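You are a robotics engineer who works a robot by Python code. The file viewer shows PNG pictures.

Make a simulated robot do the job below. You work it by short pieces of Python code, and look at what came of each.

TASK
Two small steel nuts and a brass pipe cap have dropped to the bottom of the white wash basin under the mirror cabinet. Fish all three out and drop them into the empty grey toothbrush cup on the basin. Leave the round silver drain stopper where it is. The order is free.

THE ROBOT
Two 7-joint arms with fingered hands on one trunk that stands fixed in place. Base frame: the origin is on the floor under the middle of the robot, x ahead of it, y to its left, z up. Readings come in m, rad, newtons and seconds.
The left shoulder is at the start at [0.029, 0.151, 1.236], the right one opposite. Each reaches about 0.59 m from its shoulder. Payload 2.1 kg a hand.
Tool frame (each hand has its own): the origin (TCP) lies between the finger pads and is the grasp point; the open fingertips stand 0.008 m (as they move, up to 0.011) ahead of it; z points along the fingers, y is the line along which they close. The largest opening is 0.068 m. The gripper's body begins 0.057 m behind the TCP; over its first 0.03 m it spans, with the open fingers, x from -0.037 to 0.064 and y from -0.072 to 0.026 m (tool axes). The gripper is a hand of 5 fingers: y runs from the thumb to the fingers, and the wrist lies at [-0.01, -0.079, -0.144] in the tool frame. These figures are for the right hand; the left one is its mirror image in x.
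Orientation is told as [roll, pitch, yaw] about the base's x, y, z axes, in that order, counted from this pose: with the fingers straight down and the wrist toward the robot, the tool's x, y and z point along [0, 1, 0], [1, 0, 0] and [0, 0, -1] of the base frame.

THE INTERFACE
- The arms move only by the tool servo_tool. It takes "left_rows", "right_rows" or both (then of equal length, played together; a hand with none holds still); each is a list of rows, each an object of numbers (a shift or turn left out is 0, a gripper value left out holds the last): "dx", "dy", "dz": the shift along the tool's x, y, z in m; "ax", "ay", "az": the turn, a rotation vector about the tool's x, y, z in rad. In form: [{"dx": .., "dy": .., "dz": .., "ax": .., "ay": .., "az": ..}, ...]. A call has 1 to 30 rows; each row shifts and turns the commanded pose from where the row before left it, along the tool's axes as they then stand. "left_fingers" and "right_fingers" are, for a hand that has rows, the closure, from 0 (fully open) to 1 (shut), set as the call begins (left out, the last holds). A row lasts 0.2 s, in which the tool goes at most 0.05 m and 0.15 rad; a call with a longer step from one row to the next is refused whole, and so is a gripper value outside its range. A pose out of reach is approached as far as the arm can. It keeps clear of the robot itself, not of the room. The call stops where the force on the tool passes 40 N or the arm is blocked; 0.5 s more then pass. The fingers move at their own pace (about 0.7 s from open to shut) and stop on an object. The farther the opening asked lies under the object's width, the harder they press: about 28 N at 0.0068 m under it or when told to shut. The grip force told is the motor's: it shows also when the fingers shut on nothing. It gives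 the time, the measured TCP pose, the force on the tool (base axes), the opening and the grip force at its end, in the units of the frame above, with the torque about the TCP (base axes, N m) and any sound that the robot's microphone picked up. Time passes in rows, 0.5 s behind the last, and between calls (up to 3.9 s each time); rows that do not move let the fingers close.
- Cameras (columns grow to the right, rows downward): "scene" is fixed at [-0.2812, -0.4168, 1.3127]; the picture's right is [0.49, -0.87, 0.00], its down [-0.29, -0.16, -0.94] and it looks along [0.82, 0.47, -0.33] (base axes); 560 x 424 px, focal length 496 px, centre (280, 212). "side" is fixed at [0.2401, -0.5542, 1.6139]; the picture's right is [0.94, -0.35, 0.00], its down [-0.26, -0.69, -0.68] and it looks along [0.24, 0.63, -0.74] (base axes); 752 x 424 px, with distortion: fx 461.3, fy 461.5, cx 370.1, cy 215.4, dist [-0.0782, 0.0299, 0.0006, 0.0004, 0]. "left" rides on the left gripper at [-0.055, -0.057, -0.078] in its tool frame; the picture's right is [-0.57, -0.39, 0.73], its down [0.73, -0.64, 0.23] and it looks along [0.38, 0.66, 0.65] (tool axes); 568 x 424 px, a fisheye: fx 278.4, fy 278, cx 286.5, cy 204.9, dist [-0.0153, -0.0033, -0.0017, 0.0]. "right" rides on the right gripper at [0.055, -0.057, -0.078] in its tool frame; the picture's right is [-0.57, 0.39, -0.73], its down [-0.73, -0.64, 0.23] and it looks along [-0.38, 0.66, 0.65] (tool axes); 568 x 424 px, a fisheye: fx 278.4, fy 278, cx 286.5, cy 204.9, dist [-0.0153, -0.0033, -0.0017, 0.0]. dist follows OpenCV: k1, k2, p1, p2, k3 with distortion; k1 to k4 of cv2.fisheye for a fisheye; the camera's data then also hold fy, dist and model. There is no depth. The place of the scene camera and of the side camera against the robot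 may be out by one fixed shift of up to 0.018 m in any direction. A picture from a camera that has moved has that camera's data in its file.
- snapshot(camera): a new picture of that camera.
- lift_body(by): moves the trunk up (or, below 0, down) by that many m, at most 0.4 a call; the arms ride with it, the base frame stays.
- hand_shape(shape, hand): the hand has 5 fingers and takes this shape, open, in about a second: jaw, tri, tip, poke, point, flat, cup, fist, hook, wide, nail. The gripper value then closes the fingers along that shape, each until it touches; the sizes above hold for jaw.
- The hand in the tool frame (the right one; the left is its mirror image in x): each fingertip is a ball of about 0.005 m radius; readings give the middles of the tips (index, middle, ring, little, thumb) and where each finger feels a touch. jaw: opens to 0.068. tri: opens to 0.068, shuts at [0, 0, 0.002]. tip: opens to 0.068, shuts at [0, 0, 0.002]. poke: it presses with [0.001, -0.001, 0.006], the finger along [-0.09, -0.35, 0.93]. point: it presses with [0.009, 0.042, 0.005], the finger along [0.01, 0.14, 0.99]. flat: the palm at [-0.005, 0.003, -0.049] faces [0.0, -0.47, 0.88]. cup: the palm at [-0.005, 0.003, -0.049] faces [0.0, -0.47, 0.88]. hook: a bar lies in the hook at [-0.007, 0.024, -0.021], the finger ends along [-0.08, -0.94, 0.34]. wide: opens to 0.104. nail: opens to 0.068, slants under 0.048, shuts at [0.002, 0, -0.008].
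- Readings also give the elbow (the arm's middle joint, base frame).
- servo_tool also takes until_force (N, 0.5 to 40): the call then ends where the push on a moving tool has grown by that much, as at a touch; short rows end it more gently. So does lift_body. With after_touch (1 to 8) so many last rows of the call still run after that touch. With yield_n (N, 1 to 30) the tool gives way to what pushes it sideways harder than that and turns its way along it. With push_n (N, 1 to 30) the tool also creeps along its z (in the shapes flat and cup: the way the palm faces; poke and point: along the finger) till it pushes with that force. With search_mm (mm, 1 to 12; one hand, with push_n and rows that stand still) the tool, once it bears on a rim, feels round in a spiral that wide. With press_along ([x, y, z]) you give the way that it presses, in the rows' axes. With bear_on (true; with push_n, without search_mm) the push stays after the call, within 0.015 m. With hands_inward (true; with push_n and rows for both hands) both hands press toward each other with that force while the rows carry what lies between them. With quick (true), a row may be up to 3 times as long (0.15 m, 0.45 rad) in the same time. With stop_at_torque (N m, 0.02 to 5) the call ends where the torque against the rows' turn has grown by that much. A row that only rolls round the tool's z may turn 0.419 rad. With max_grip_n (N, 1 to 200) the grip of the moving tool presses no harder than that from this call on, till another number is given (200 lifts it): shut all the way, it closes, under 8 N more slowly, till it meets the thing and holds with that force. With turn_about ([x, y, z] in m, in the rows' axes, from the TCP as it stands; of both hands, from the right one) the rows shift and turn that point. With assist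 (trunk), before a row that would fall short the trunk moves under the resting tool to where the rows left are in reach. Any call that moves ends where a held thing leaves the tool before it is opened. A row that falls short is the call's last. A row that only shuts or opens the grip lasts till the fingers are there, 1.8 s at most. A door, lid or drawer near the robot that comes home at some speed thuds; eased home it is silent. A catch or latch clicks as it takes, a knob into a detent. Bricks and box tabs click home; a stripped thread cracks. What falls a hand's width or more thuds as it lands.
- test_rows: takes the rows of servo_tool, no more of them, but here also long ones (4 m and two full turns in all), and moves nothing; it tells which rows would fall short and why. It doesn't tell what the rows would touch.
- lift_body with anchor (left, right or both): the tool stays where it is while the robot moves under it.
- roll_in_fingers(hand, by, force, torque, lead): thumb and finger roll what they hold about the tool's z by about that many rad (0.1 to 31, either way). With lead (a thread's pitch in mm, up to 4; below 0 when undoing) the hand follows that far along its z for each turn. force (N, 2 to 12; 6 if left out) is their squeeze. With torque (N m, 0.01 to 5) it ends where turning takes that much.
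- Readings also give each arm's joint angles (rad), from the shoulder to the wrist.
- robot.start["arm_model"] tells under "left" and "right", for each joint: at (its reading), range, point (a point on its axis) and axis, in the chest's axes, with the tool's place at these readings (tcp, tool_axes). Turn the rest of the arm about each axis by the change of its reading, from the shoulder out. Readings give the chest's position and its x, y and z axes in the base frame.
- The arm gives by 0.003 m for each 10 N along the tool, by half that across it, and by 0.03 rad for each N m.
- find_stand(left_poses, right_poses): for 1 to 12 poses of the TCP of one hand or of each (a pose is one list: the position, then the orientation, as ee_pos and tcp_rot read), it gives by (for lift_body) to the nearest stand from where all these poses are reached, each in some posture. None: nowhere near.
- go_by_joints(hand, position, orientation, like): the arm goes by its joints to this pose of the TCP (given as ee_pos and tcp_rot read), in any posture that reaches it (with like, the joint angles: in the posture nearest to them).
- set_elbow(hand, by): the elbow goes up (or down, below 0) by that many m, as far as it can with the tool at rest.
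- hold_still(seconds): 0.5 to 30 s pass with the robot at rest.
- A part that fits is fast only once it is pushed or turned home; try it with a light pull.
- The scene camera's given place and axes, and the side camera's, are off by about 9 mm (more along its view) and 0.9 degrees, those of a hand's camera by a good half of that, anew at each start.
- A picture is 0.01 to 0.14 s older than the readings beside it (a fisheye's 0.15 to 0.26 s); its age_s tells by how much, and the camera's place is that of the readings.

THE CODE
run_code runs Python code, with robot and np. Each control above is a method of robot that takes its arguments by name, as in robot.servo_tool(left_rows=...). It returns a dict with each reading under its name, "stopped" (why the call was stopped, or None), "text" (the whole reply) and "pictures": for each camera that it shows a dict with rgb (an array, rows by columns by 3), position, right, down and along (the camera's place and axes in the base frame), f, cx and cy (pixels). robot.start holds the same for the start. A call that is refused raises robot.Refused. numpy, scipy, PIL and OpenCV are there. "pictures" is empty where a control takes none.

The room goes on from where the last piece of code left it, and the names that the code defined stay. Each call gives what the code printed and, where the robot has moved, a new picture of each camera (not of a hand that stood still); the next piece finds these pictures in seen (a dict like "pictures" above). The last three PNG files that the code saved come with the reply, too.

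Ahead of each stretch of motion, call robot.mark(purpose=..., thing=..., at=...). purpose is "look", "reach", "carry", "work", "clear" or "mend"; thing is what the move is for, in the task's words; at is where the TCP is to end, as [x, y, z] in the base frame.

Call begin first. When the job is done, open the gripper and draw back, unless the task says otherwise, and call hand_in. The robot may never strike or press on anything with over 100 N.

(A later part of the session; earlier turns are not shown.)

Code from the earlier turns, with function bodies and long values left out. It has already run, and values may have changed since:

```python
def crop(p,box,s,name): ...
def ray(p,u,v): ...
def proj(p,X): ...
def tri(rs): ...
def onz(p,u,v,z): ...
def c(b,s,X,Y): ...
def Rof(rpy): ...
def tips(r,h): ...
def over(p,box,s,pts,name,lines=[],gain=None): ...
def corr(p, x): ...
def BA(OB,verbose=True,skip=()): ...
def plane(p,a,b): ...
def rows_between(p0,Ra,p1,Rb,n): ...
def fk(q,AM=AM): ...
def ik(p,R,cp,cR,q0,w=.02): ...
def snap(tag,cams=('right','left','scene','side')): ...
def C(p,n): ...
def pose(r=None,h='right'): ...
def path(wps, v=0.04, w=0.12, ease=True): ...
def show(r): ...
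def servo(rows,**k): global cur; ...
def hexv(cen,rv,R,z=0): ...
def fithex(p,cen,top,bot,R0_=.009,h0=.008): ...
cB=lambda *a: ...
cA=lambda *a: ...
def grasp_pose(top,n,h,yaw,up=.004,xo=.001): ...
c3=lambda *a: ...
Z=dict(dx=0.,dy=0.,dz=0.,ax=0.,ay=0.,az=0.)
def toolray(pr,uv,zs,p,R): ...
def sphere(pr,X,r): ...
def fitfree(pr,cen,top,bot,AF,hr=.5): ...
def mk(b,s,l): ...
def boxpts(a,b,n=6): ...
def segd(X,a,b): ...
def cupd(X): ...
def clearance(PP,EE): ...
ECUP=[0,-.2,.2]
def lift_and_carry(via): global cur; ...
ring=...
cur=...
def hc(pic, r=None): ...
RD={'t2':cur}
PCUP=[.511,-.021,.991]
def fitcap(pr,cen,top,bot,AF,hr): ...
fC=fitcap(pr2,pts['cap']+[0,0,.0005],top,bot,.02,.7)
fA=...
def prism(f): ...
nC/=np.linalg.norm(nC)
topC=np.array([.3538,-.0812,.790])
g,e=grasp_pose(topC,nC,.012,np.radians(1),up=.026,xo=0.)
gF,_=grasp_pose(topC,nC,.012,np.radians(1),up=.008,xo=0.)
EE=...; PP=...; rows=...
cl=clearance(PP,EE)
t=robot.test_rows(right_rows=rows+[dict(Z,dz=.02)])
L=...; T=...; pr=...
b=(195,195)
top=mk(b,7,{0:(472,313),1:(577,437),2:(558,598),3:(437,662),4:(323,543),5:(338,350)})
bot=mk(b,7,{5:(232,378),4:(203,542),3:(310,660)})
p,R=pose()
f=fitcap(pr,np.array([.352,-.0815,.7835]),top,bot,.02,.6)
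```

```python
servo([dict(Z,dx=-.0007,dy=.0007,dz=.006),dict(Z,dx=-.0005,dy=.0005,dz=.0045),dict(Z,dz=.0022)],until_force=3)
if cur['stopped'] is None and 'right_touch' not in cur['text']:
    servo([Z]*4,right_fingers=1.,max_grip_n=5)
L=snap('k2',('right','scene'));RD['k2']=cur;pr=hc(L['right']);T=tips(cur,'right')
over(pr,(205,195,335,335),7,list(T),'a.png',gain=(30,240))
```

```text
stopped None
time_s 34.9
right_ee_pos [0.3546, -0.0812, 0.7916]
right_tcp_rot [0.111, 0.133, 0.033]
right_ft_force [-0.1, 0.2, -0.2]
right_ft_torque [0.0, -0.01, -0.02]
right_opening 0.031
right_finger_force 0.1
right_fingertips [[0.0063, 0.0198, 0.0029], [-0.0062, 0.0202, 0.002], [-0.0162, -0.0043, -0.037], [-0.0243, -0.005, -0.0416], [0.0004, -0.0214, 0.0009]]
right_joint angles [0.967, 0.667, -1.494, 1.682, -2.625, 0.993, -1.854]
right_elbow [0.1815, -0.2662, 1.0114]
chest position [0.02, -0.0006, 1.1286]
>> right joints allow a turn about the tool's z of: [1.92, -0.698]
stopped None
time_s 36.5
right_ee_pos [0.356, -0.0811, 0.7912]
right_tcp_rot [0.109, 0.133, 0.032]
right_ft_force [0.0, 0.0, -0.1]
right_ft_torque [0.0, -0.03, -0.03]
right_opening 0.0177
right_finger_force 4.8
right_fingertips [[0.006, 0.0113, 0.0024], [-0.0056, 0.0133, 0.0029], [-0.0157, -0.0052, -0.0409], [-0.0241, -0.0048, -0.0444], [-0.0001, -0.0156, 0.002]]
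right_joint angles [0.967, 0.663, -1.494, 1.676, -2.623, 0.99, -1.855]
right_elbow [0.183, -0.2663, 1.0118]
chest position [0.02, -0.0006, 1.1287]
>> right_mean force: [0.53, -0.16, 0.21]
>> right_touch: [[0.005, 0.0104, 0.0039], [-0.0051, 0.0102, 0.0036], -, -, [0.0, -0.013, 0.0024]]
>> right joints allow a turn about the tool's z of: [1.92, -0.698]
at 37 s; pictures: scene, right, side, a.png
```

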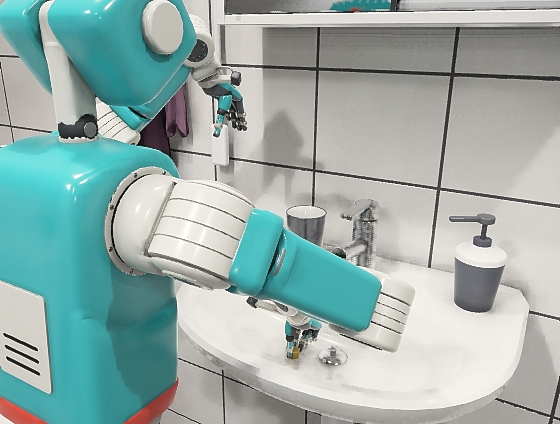

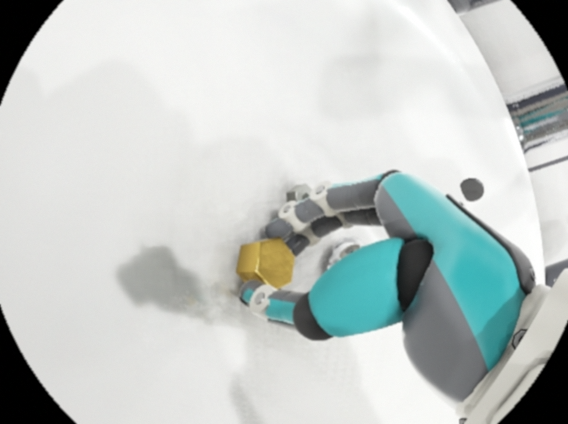

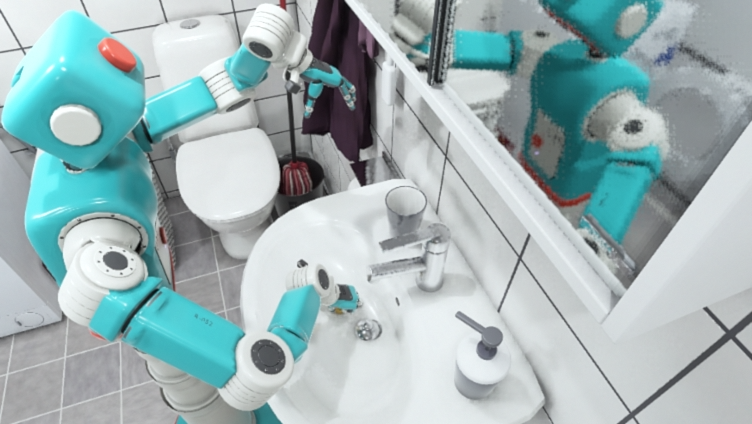

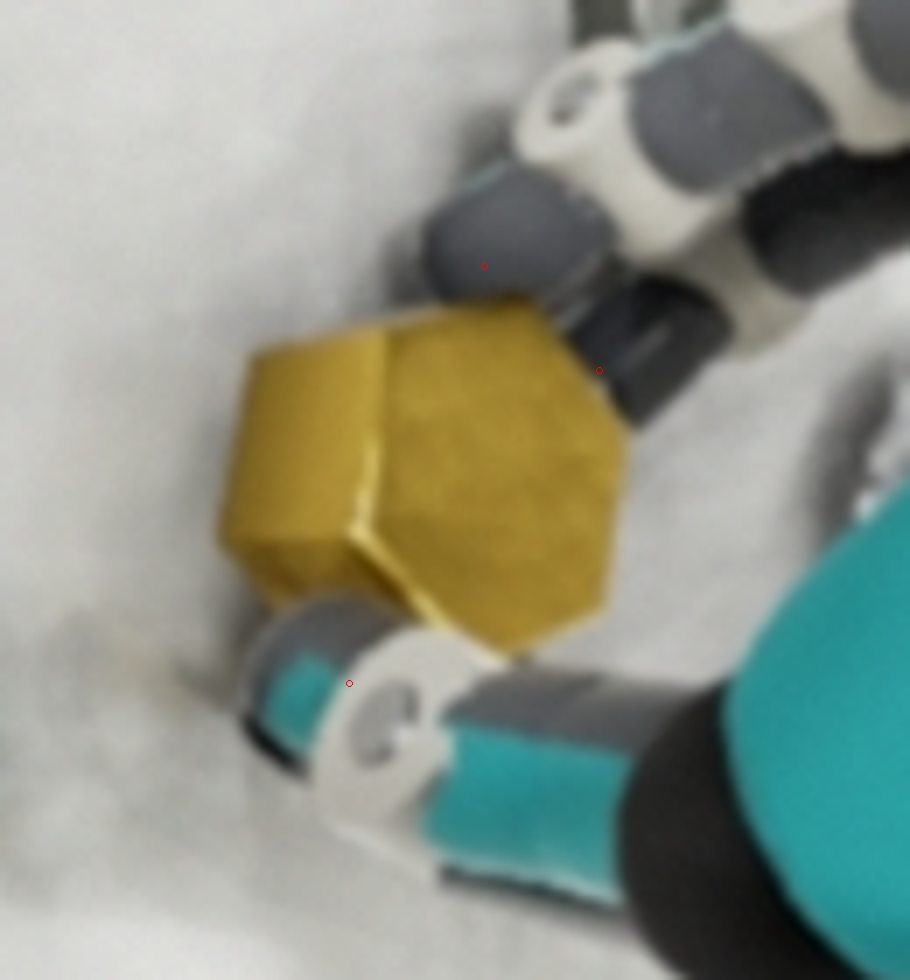

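```python
p,R=pose();keep=cur;cur=dict(cur,right_ee_pos=p-R[:,2]*.018)
rows,PP,EE=path([([.35,-.062,.88],[.03,.05,.08]),([.372,-.045,.985],[0,-.05,.15]),([.455,-.027,1.03],[0,-.16,.2]),([.505,-.0215,1.01],ECUP),(PCUP,ECUP)],v=.033,w=.1)
cur=keep
rows=[dict(Z,dz=-.003),dict(Z,dz=-.006),dict(Z,dz=-.009)]+rows
cl=clearance(PP,EE);print(len(rows),cl)
t=robot.test_rows(right_rows=rows);print(t['text'])
if 'every row' in t['text'] and min(v[0] for v in cl.values())>.006:
    robot.mark(purpose="carry",thing="brass pipe cap to the grey toothbrush cup",at=PCUP)
    servo(rows)
    L=snap('c3');T=tips(cur,'right')
    over(hc(L['right']),(130,130,400,400),3,list(T),'a.png',lines=[ring])
```

```text
16 {'spout': (np.float64(0.023), array([ 0.35 , -0.064,  0.873])), 'lever': (np.float64(0.043), array([ 0.356, -0.053,  0.935])), 'tap': (np.float64(0.053), array([ 0.511, -0.021,  0.991])), 'cup': (np.float64(0.01), array([ 0.51 , -0.021,  0.997])), 'wall': (np.float64(0.047), array([ 0.511, -0.021,  0.991]))}
every row is in reach
right fingertips at the last pose, as now bent (base frame): [[0.52, -0.013, 0.991], [0.524, -0.024, 0.99], [0.5, -0.039, 1.03], [0.501, -0.047, 1.033], [0.494, -0.024, 0.985]]
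stopped None
time_s 40.2
right_ee_pos [0.5099, -0.0201, 0.9902]
right_tcp_rot [-0.004, -0.191, 0.202]
right_ft_force [0.4, 0.3, -0.9]
right_ft_torque [0.0, -0.02, 0.01]
right_opening 0.0172
right_finger_force 4.7
right_fingertips [[0.0066, 0.0106, 0.0028], [-0.0056, 0.0133, 0.0029], [-0.0174, -0.0032, -0.0425], [-0.0235, -0.0038, -0.0465], [-0.0001, -0.0156, 0.002]]
right_joint angles [1.473, 0.264, -1.297, 1.14, -2.361, 1.04, -2.393]
right_elbow [0.2504, -0.1825, 1.1008]
chest position [0.0204, -0.0003, 1.1287]
>> right_touch: [[0.0053, 0.0095, 0.0029], [-0.0055, 0.0101, 0.003], -, -, [-0.0001, -0.0124, 0.0014]]
>> right joints allow a turn about the tool's z of: [1.047, -0.349]
at 40 s; pictures: scene, right, side, a.png
```

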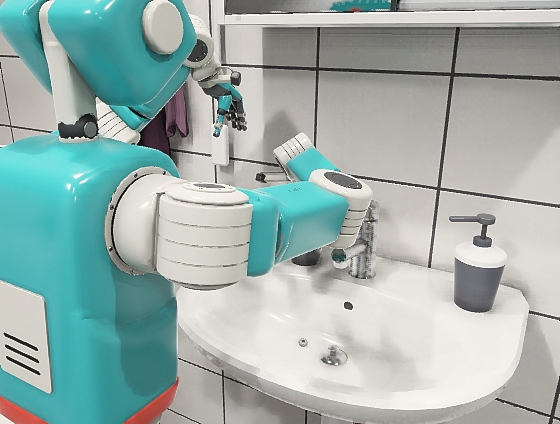

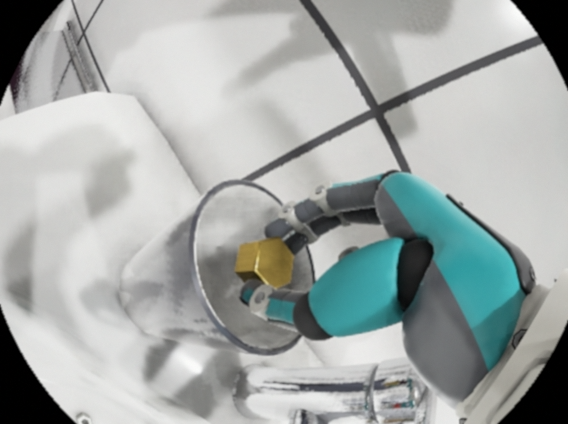

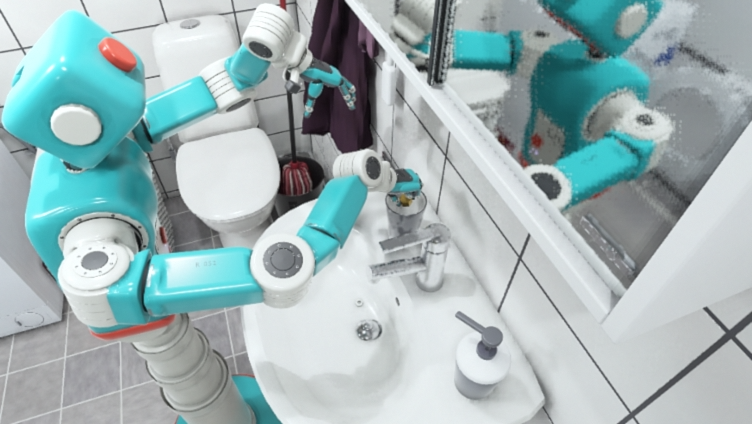

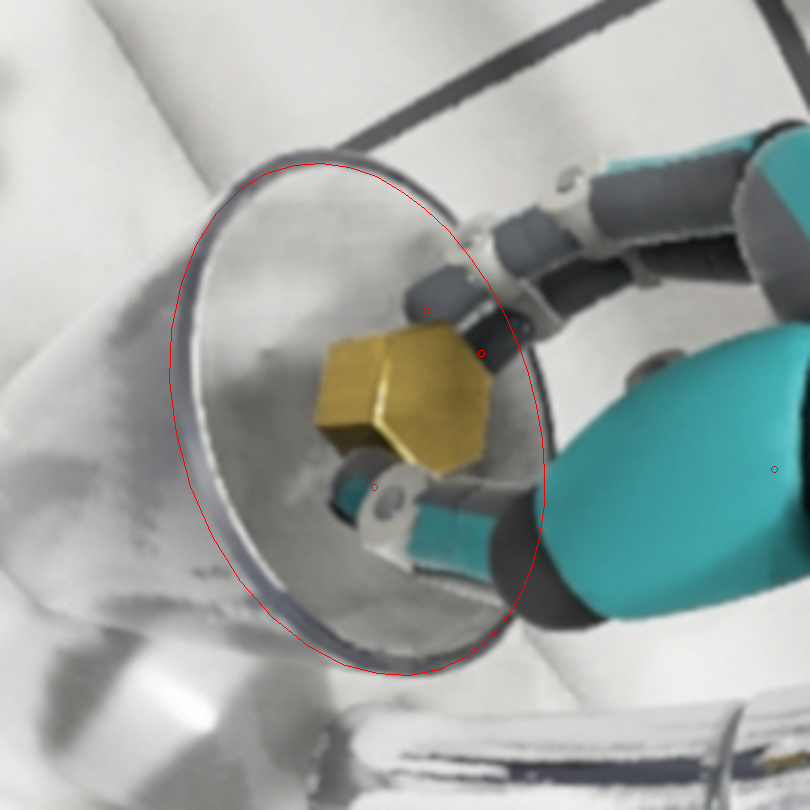

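```python
robot.mark(purpose="clear",thing="brass pipe cap, dropped into the grey toothbrush cup",at=PCUP)
servo([Z],right_fingers=1-.032/.068)
L=snap('c4')
nA=np.array([-.045,-.155,1]);nA/=np.linalg.norm(nA)
topA=np.array([.3965,-.0793,.7808])
g,e=grasp_pose(topA,nA,.007,np.radians(18),up=.021,xo=0.)
gF,_=grasp_pose(topA,nA,.007,np.radians(18),up=.008,xo=0.)
rows,PP,EE=path([([.503,-.0215,1.01],ECUP),([.455,-.026,1.025],[0,-.15,.22]),([.378,-.042,.98],[.02,-.12,.26]),([.365,-.055,.875],[.08,-.08,.3]),(g+nA*.018,e),(g,e)],v=.04,w=.1)
cl=clearance(PP,EE);print(len(rows),cl,g,e);print(PP)
t=robot.test_rows(right_rows=rows+[dict(Z,dz=.016)]);print(t['text'])
over(C(L['side'],'side'),(325,270,425,350),10,[topA],'a.png',gain=(150,255))
```

```text
stopped None
time_s 41.6
right_ee_pos [0.5097, -0.0198, 0.9902]
right_tcp_rot [-0.004, -0.191, 0.202]
right_ft_force [0.4, -0.9, 0.3]
right_ft_torque [-0.01, -0.01, 0.02]
right_opening 0.032
right_finger_force 0.0
right_fingertips [[0.0063, 0.0212, 0.0034], [-0.0058, 0.0213, 0.0032], [-0.016, -0.0048, -0.0387], [-0.0251, -0.0053, -0.0427], [0.0003, -0.0218, 0.0017]]
right_joint angles [1.473, 0.264, -1.297, 1.14, -2.361, 1.04, -2.393]
right_elbow [0.2504, -0.1825, 1.1008]
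chest position [0.0204, -0.0003, 1.1287]
>> right_mean force: [0.01, -0.02, -0.33]
>> right joints allow a turn about the tool's z of: [1.047, -0.349]
11 {'spout': (np.float64(0.016), array([ 0.389, -0.08 ,  0.83 ])), 'lever': (np.float64(0.047), array([ 0.371, -0.046,  0.946])), 'tap': (np.float64(0.051), array([ 0.396, -0.082,  0.798])), 'cup': (np.float64(0.008), array([ 0.508, -0.02 ,  0.996])), 'wall': (np.float64(0.048), array([ 0.51, -0.02,  0.99]))} [ 0.3959 -0.0814  0.7946] [ 0.1333 -0.0889  0.3023]
[[ 0.5097 -0.0198  0.9902]
 [ 0.504  -0.0213  1.0087]
 [ 0.4689 -0.0246  1.0236]
 [ 0.4309 -0.0296  1.0202]
 [ 0.3971 -0.0362  1.0022]
 [ 0.3756 -0.0435  0.9717]
 [ 0.3689 -0.0476  0.9335]
 [ 0.3656 -0.0517  0.8948]
 [ 0.3698 -0.0619  0.8583]
 [ 0.3891 -0.0799  0.8296]
 [ 0.3955 -0.0837  0.8061]
 [ 0.3959 -0.0814  0.7946]]
every row is in reach
right fingertips at the last pose, as now bent (base frame): [[0.416, -0.067, 0.778], [0.419, -0.078, 0.776], [0.396, -0.101, 0.813], [0.398, -0.11, 0.816], [0.377, -0.085, 0.774]]
at 42 s; pictures: scene, right, side, a.png
```

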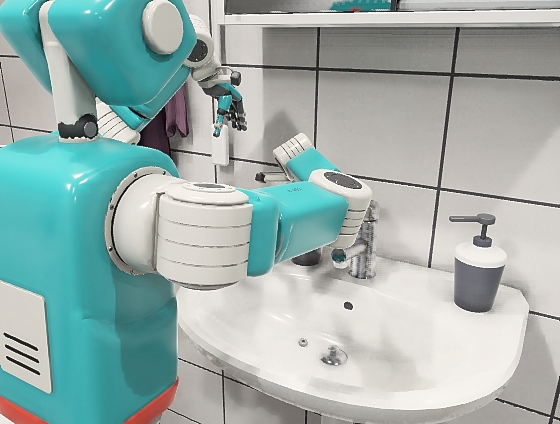

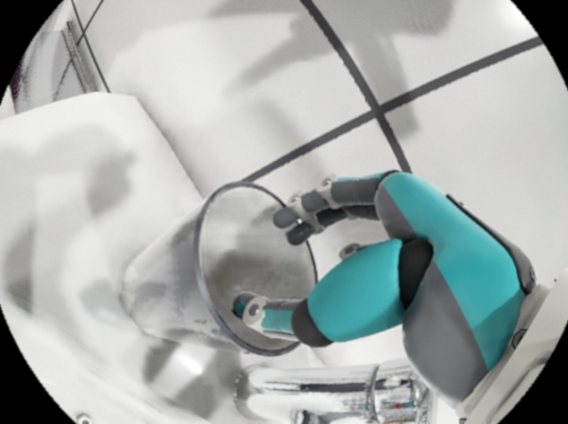

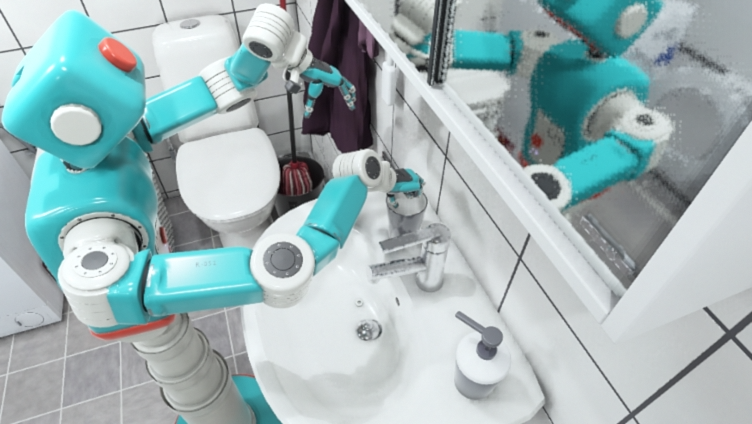

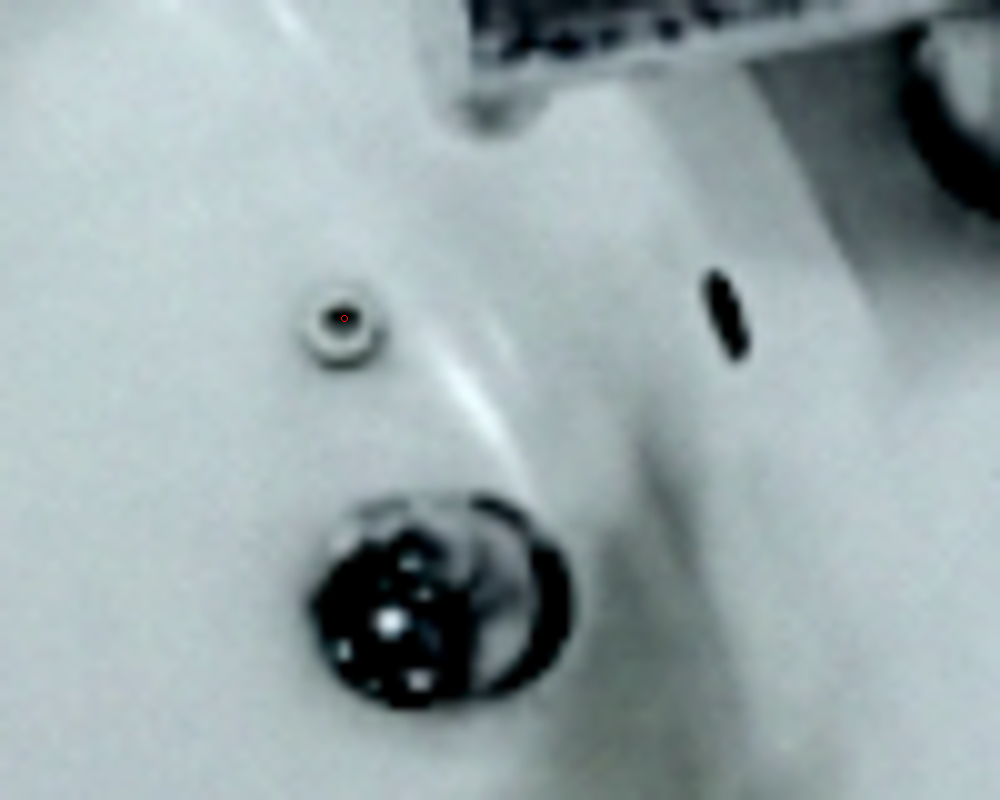

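```python
rows,PP,EE=path([([.503,-.0215,1.01],ECUP),([.455,-.026,1.025],[0,-.15,.22]),([.378,-.042,.98],[.02,-.12,.26]),([.365,-.052,.875],[.07,-.09,.3]),(g+[-.008,.004,.02],e),(g,e)],v=.038,w=.1)
cl=clearance(PP,EE);print(len(rows),cl)
t=robot.test_rows(right_rows=rows+[dict(Z,dz=.016)]);print(t['text'])
if 'every row' in t['text'] and min(v[0] for v in cl.values())>.006:
    robot.mark(purpose="reach",thing="second steel nut (left of the drain stopper)",at=[float(x) for x in gF])
    servo(rows+[Z],right_fingers=1-.022/.068,max_grip_n=200)
    L=snap('a1',('right','scene','side'));RD['a1']=cur;pr=hc(L['right']);T=tips(cur,'right')
    over(pr,(215,195,325,325),8,list(T)+[topA],'a.png',gain=(30,240))
    over(C(L['scene'],'scene'),(280,310,330,360),18,list(T)+[topA],'b.png')
```

```text
12 {'spout': (np.float64(0.025), array([ 0.384, -0.074,  0.824])), 'lever': (np.float64(0.048), array([ 0.372, -0.045,  0.955])), 'tap': (np.float64(0.051), array([ 0.396, -0.081,  0.795])), 'cup': (np.float64(0.008), array([ 0.508, -0.02 ,  0.996])), 'wall': (np.float64(0.048), array([ 0.51, -0.02,  0.99]))}
every row is in reach
right fingertips at the last pose, as now bent (base frame): [[0.416, -0.066, 0.778], [0.42, -0.078, 0.776], [0.396, -0.101, 0.813], [0.398, -0.109, 0.816], [0.377, -0.085, 0.774]]
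stopped None
time_s 44.4
right_ee_pos [0.3979, -0.0801, 0.7944]
right_tcp_rot [0.135, -0.099, 0.303]
right_ft_force [-0.1, 0.1, 0.2]
right_ft_torque [-0.02, -0.02, 0.0]
right_opening 0.021
right_finger_force 0.1
right_fingertips [[0.0046, 0.016, 0.0035], [-0.0063, 0.0159, 0.0033], [-0.0157, -0.0046, -0.036], [-0.0242, -0.005, -0.0414], [-0.0004, -0.0157, 0.002]]
right_joint angles [0.958, 0.667, -1.464, 1.494, -2.653, 0.581, -2.145]
right_elbow [0.1827, -0.2667, 1.0089]
chest position [0.019, 0.0003, 1.1277]
>> right joints allow a turn about the tool's z of: [2.094, -0.349]
at 44 s; pictures: scene, right, side, a.png, b.png
```

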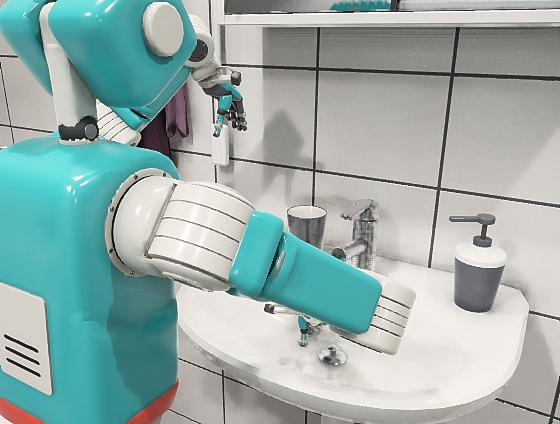

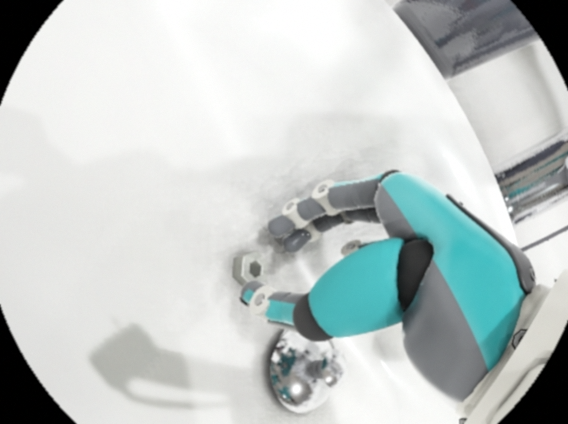

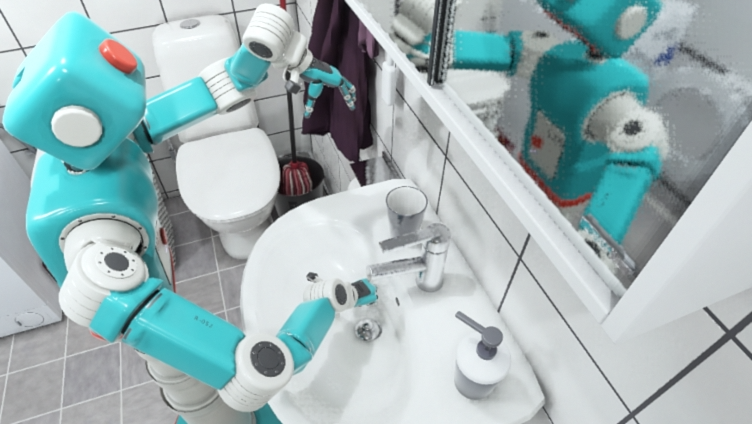

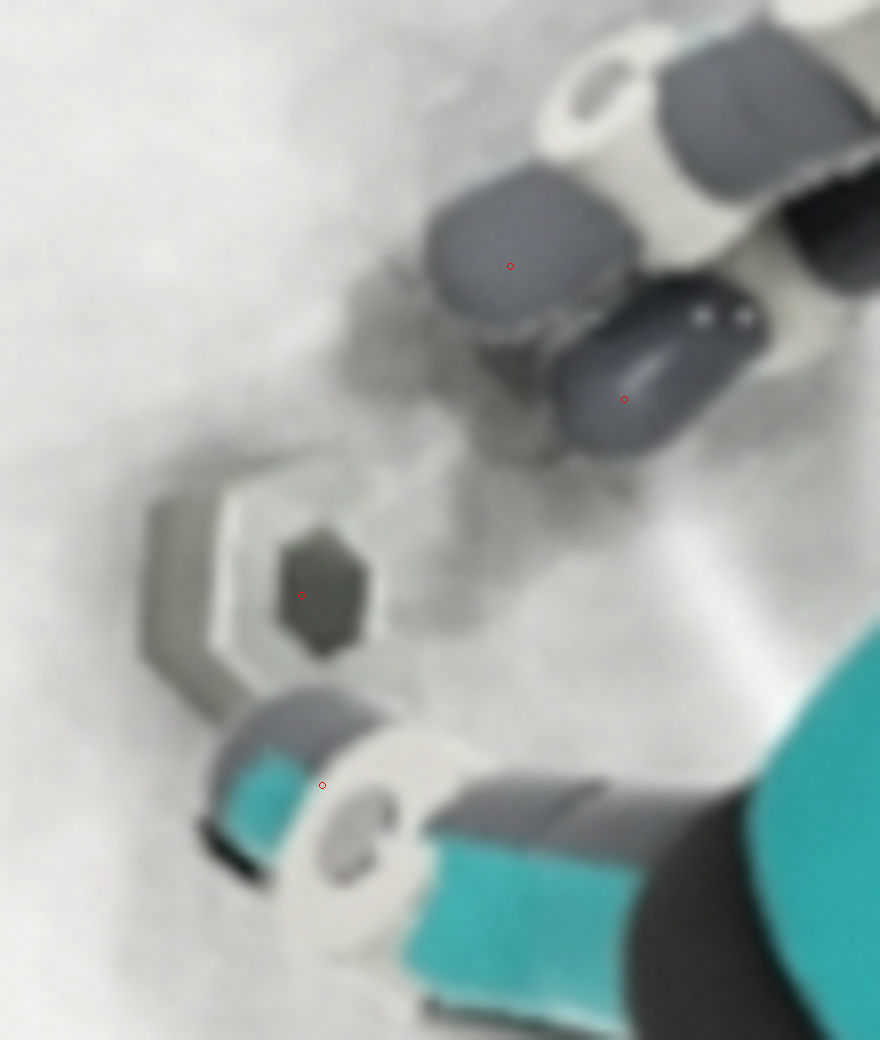

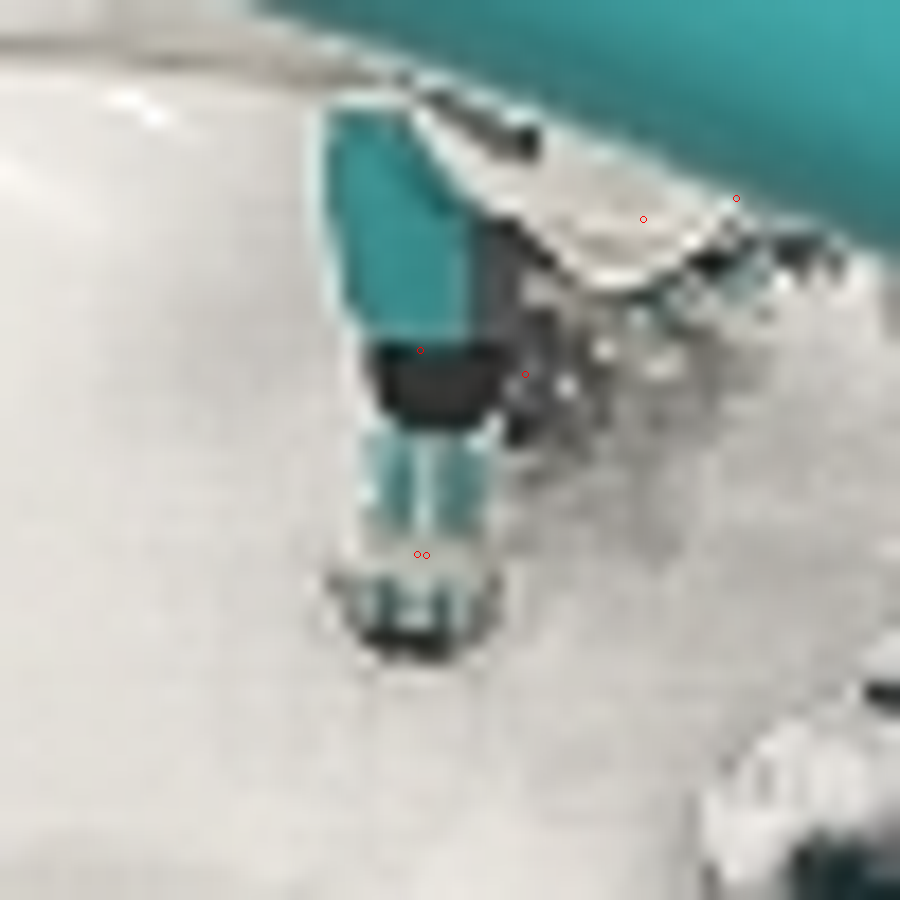

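```python
p,R=pose()
b=(215,195)
f=fitfree(pr,topA,mk(b,8,{0:(335,450),4:(208,645),5:(222,495)}),mk(b,8,{5:(146,510),4:(137,658)}),.0146,.46);print(R.T@(f[0]-p),R.T@f[1])
tr_=toolray(pr,c(b,8,322,592),(.010,.0125,.015),p,R);print(tr_)
d=tr_[1]
servo([dict(Z,dx=float(d[0])*.7,dy=float(d[1])*.7,dz=.002),dict(Z,dx=float(d[0])*.3,dy=float(d[1])*.3,dz=.004),dict(Z,dz=.002),Z,Z],push_n=2)
L=snap('a2',('right',));RD['a2']=cur;pr=hc(L['right']);T=tips(cur,'right')
over(pr,(215,195,325,325),8,list(T)+[topA],'a.png',gain=(30,240))
```

```text
AF 0.0146 cost 0.8 normal [-0.0425 -0.1074  0.9933] flat 16.5 h 0.007 top [ 0.3974 -0.08    0.7813]
[-0.0015 -0.0018  0.0129] [ 0.045   0.0259 -0.9987]
[[ 0.0004 -0.0033  0.01  ]
 [-0.0011 -0.0019  0.0125]
 [-0.0026 -0.0004  0.015 ]]
stopped None
time_s 46.0
right_ee_pos [0.3977, -0.0807, 0.786]
right_tcp_rot [0.134, -0.099, 0.303]
right_ft_force [-0.5, -0.5, 2.5]
right_ft_torque [0.03, 0.01, -0.01]
right_opening 0.0219
right_finger_force 0.0
right_fingertips [[0.0057, 0.0153, 0.0026], [-0.0063, 0.0159, 0.0033], [-0.0157, -0.0046, -0.036], [-0.0242, -0.005, -0.0414], [-0.0004, -0.0157, 0.002]]
right_joint angles [0.937, 0.654, -1.461, 1.464, -2.677, 0.559, -2.138]
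right_elbow [0.1835, -0.264, 1.0057]
chest position [0.0189, 0.0002, 1.1276]
>> right_mean force: [-0.06, -0.87, 4.31]
>> right_touch: [[0.0037, 0.0161, 0.0079], [-0.0073, 0.0157, 0.008], -, -, -]
>> right joints allow a turn about the tool's z of: [1.92, -0.349]
at 46 s; pictures: scene, right, side, a.png
```

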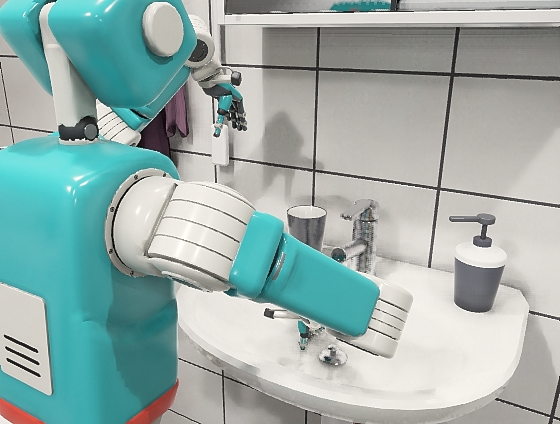

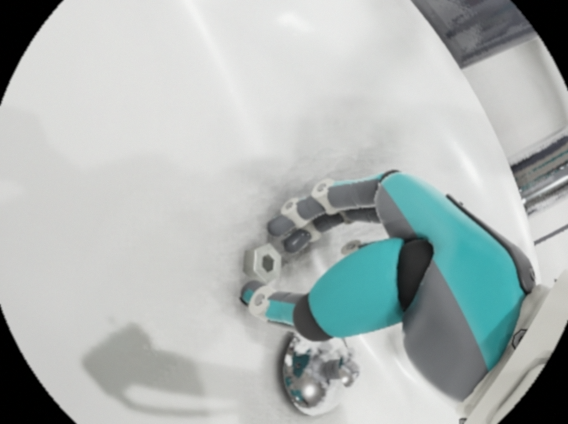

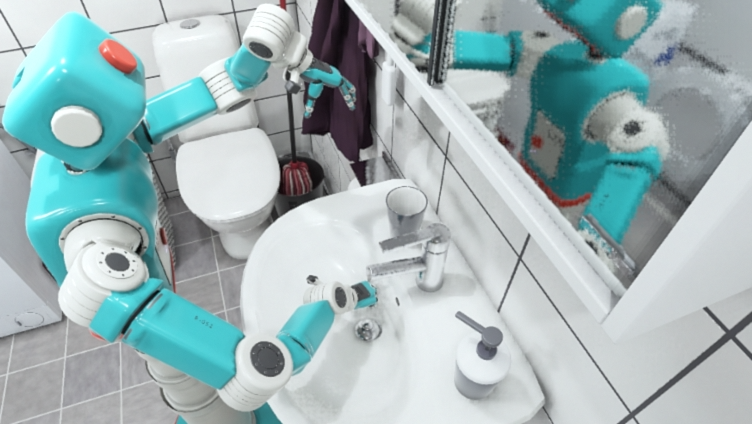

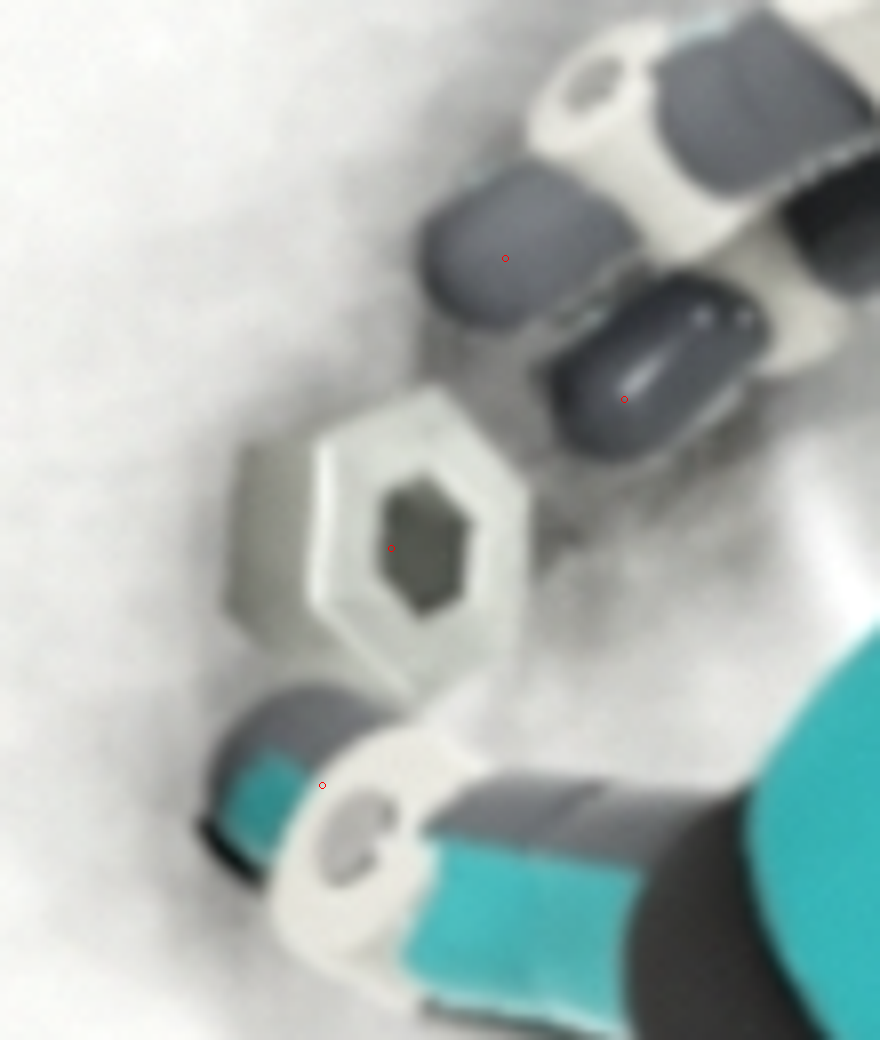

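```python
p,R=pose()
f=fitfree(pr,topA,mk(b,8,{0:(435,382),1:(528,492),2:(522,640),3:(420,703),4:(308,595),5:(316,437)}),mk(b,8,{5:(238,452),4:(222,607)}),.0146,.46);print(R.T@(f[0]-p),R.T@f[1])
servo([dict(Z,dy=-.003,dz=.001,ax=.01),dict(Z,dy=-.003,dz=.0007,ax=.01),Z,Z],push_n=2)
L=snap('a3',('right',));RD['a3']=cur;pr=hc(L['right']);T=tips(cur,'right')
over(pr,(215,195,325,325),8,list(T)+[topA],'a.png',gain=(30,240))
```

```text
AF 0.0146 cost 3.1 normal [-0.0494 -0.1252  0.9909] flat 17.8 h 0.0069 top [ 0.3969 -0.0797  0.7828]
[ 0.0007 -0.0007  0.0033] [ 0.029   0.0139 -0.9995]
stopped None
time_s 47.3
right_ee_pos [0.3908, -0.0826, 0.785]
right_tcp_rot [0.137, -0.076, 0.304]
right_ft_force [0.7, 0.3, 2.6]
right_ft_torque [-0.01, 0.01, 0.02]
right_opening 0.0215
right_finger_force 0.1
right_fingertips [[0.0057, 0.0153, 0.0026], [-0.0063, 0.0159, 0.0033], [-0.0157, -0.0046, -0.036], [-0.0242, -0.005, -0.0414], [-0.0002, -0.0149, 0.0024]]
right_joint angles [0.941, 0.67, -1.471, 1.489, -2.656, 0.576, -2.143]
right_elbow [0.1783, -0.2691, 1.0054]
chest position [0.019, 0.0003, 1.1277]
>> right_mean force: [0.89, -0.13, 3.26]
>> right_touch: [-, -, -, -, [0.0013, -0.0176, 0.0079]]
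>> right joints allow a turn about the tool's z of: [2.094, -0.349]
at 47 s; pictures: scene, right, side, a.png
```

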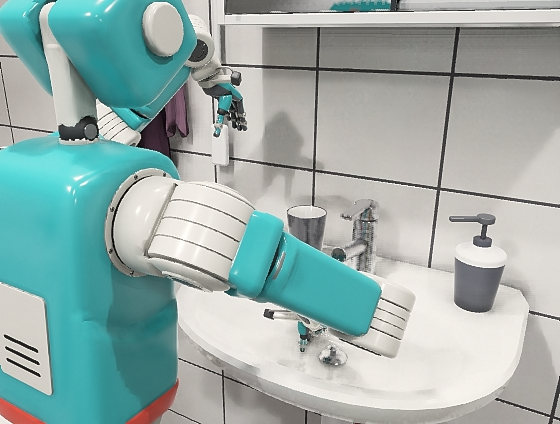

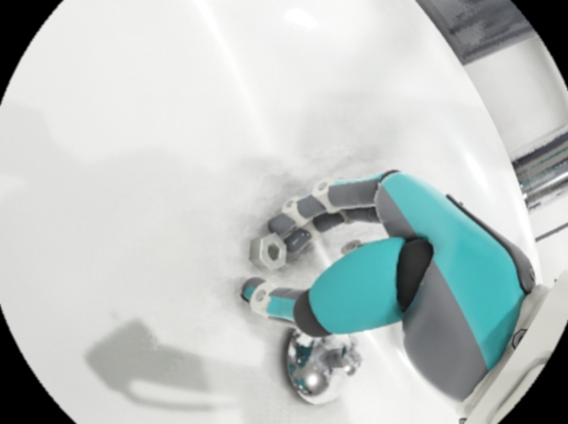

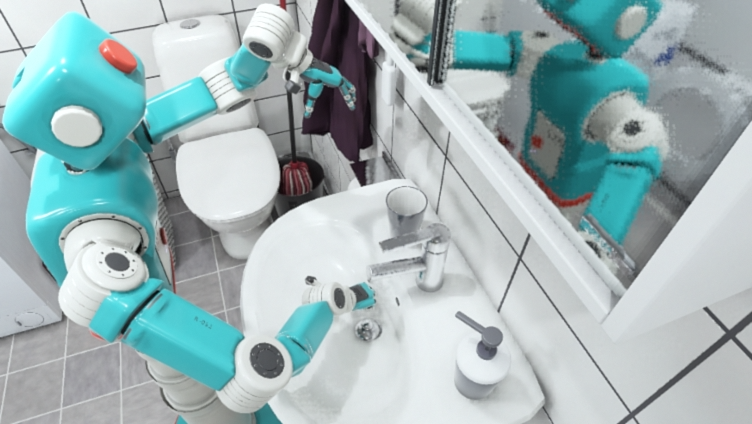

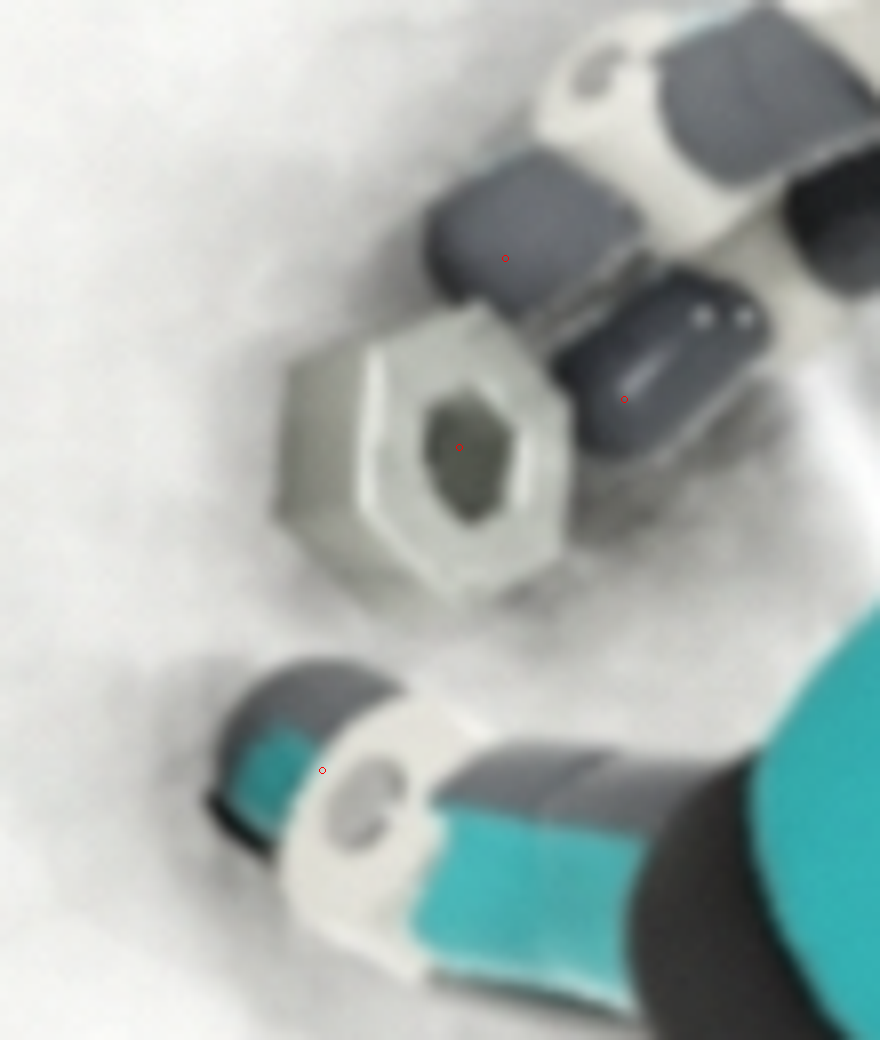

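```python
servo([dict(Z,ax=.035,dz=.0006,dy=.0003),Z],push_n=2)
servo([Z]*6,push_n=2,right_fingers=1.,max_grip_n=4)
L=snap('a4',('right',));RD['a4']=cur;pr=hc(L['right']);T=tips(cur,'right')
over(pr,(215,195,325,325),8,list(T),'a.png',gain=(30,240))
```

```text
stopped None
time_s 48.3
right_ee_pos [0.3903, -0.0823, 0.7849]
right_tcp_rot [0.139, -0.042, 0.304]
right_ft_force [-0.1, -0.2, 1.7]
right_ft_torque [0.01, -0.04, -0.02]
right_opening 0.0221
right_finger_force 0.0
right_fingertips [[0.0064, 0.0151, 0.0014], [-0.0069, 0.0164, 0.0023], [-0.0157, -0.0046, -0.036], [-0.0242, -0.005, -0.0414], [-0.0004, -0.0168, 0.0023]]
right_joint angles [0.972, 0.661, -1.497, 1.475, -2.587, 0.59, -2.175]
right_elbow [0.1855, -0.2678, 1.0074]
chest position [0.0189, 0.0003, 1.1277]
>> right_touch: [[0.0026, 0.0176, 0.0068], [-0.0081, 0.0154, 0.0078], -, -, -]
>> right joints allow a turn about the tool's z of: [1.92, -0.175]
stopped None
time_s 50.5
right_ee_pos [0.3921, -0.0815, 0.7836]
right_tcp_rot [0.14, -0.046, 0.304]
right_ft_force [-0.4, -2.0, 3.3]
right_ft_torque [0.02, -0.01, -0.04]
right_opening 0.0083
right_finger_force 4.1
right_fingertips [[0.0065, 0.0089, 0.0021], [-0.0058, 0.006, 0.0014], [-0.0164, -0.0036, -0.041], [-0.0236, -0.0041, -0.0448], [0.0002, -0.007, 0.0005]]
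right_joint angles [0.97, 0.658, -1.497, 1.468, -2.587, 0.585, -2.176]
right_elbow [0.1836, -0.2613, 1.0093]
chest position [0.0188, 0.0002, 1.1277]
>> right_mean force: [0.14, -0.31, 1.4]
>> right_touch: [[0.0058, 0.0085, 0.0037], [-0.003, 0.0042, 0.0052], -, -, [-0.0006, -0.0083, 0.0032]]
>> right joints allow a turn about the tool's z of: [1.92, -0.175]
at 51 s; pictures: scene, right, side, a.png
```

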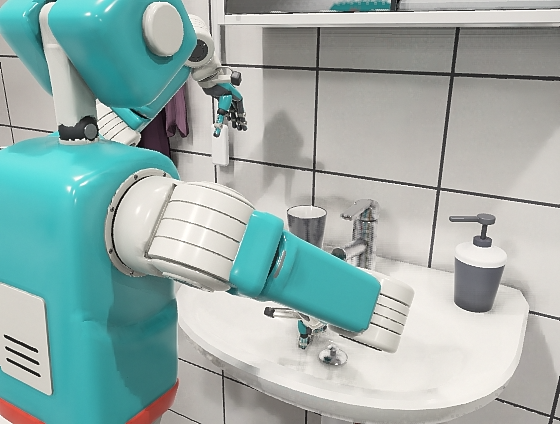

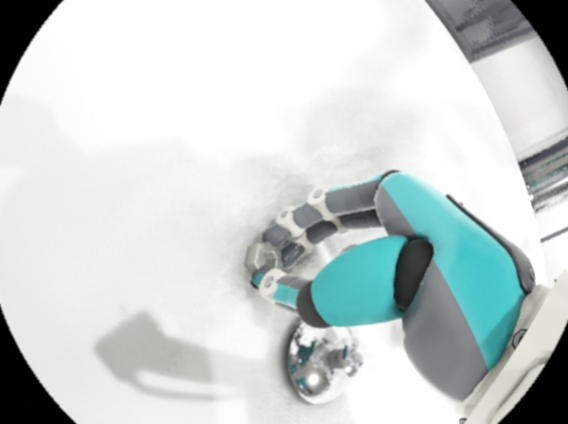

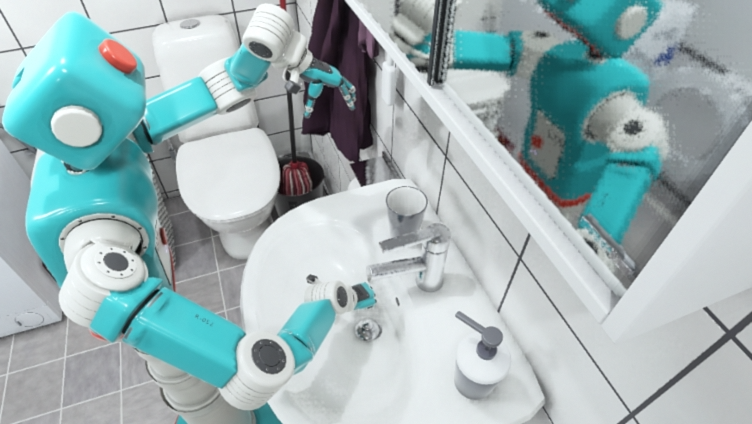

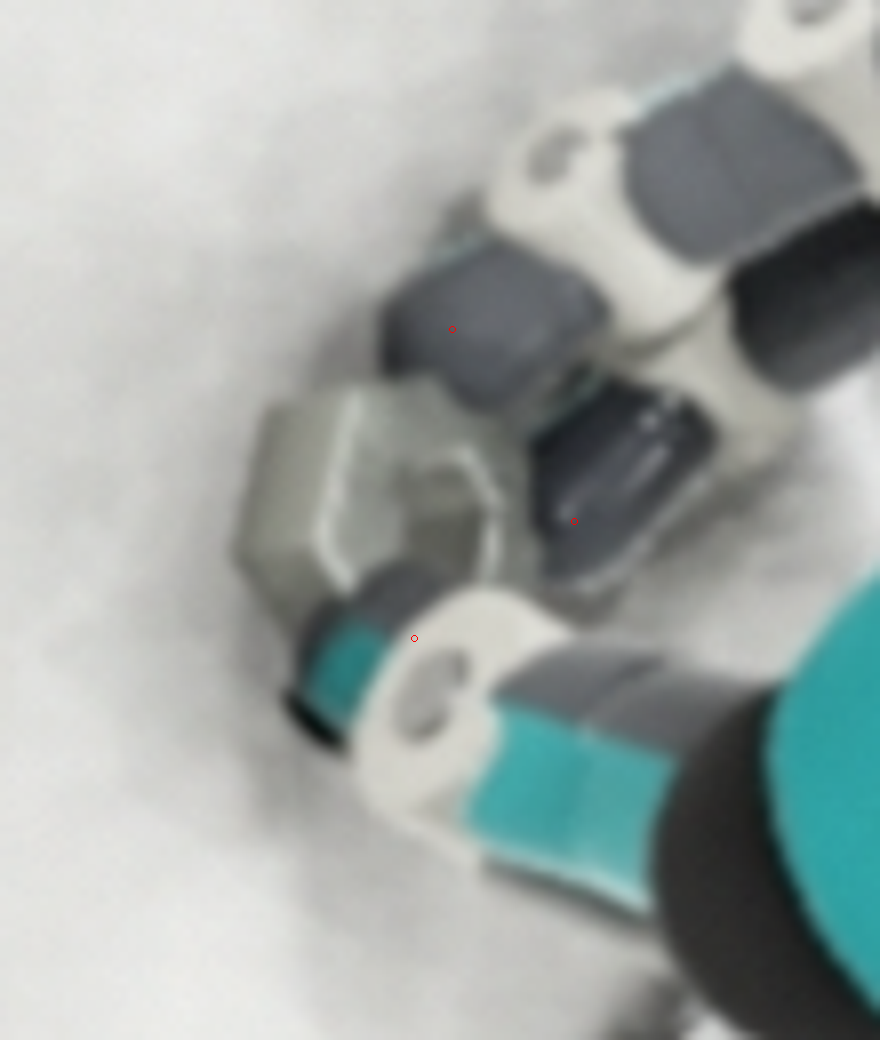

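```python
robot.mark(purpose="mend",thing="second steel nut, gripped too high by the thumb",at=[.392,-.0815,.7845])
servo([dict(Z,ax=-.012,dz=-.0003),Z,Z],push_n=3,right_fingers=1-.02/.068)
L=snap('a5',('right',));RD['a5']=cur;pr=hc(L['right']);T=tips(cur,'right')
over(pr,(215,195,325,325),8,list(T),'a.png',gain=(30,240))
```

```text
stopped None
time_s 51.7
right_ee_pos [0.3918, -0.0815, 0.7835]
right_tcp_rot [0.132, -0.054, 0.303]
right_ft_force [0.9, -0.5, 2.2]
right_ft_torque [0.0, -0.01, 0.02]
right_opening 0.0209
right_finger_force 0.0
right_fingertips [[0.0054, 0.015, 0.0018], [-0.0059, 0.0121, 0.0026], [-0.0166, -0.0045, -0.0398], [-0.0236, -0.0041, -0.0448], [-0.0011, -0.014, 0.0008]]
right_joint angles [0.96, 0.66, -1.489, 1.477, -2.615, 0.588, -2.162]
right_elbow [0.1835, -0.264, 1.0081]
chest position [0.0189, 0.0003, 1.1277]
>> right_mean force: [0.23, -0.36, 1.74]
>> right_touch: [[0.0034, 0.0162, 0.0073], -, -, -, [0.0008, -0.0165, 0.0061]]
>> right joints allow a turn about the tool's z of: [1.92, -0.349]
at 52 s; pictures: scene, right, side, a.png
```

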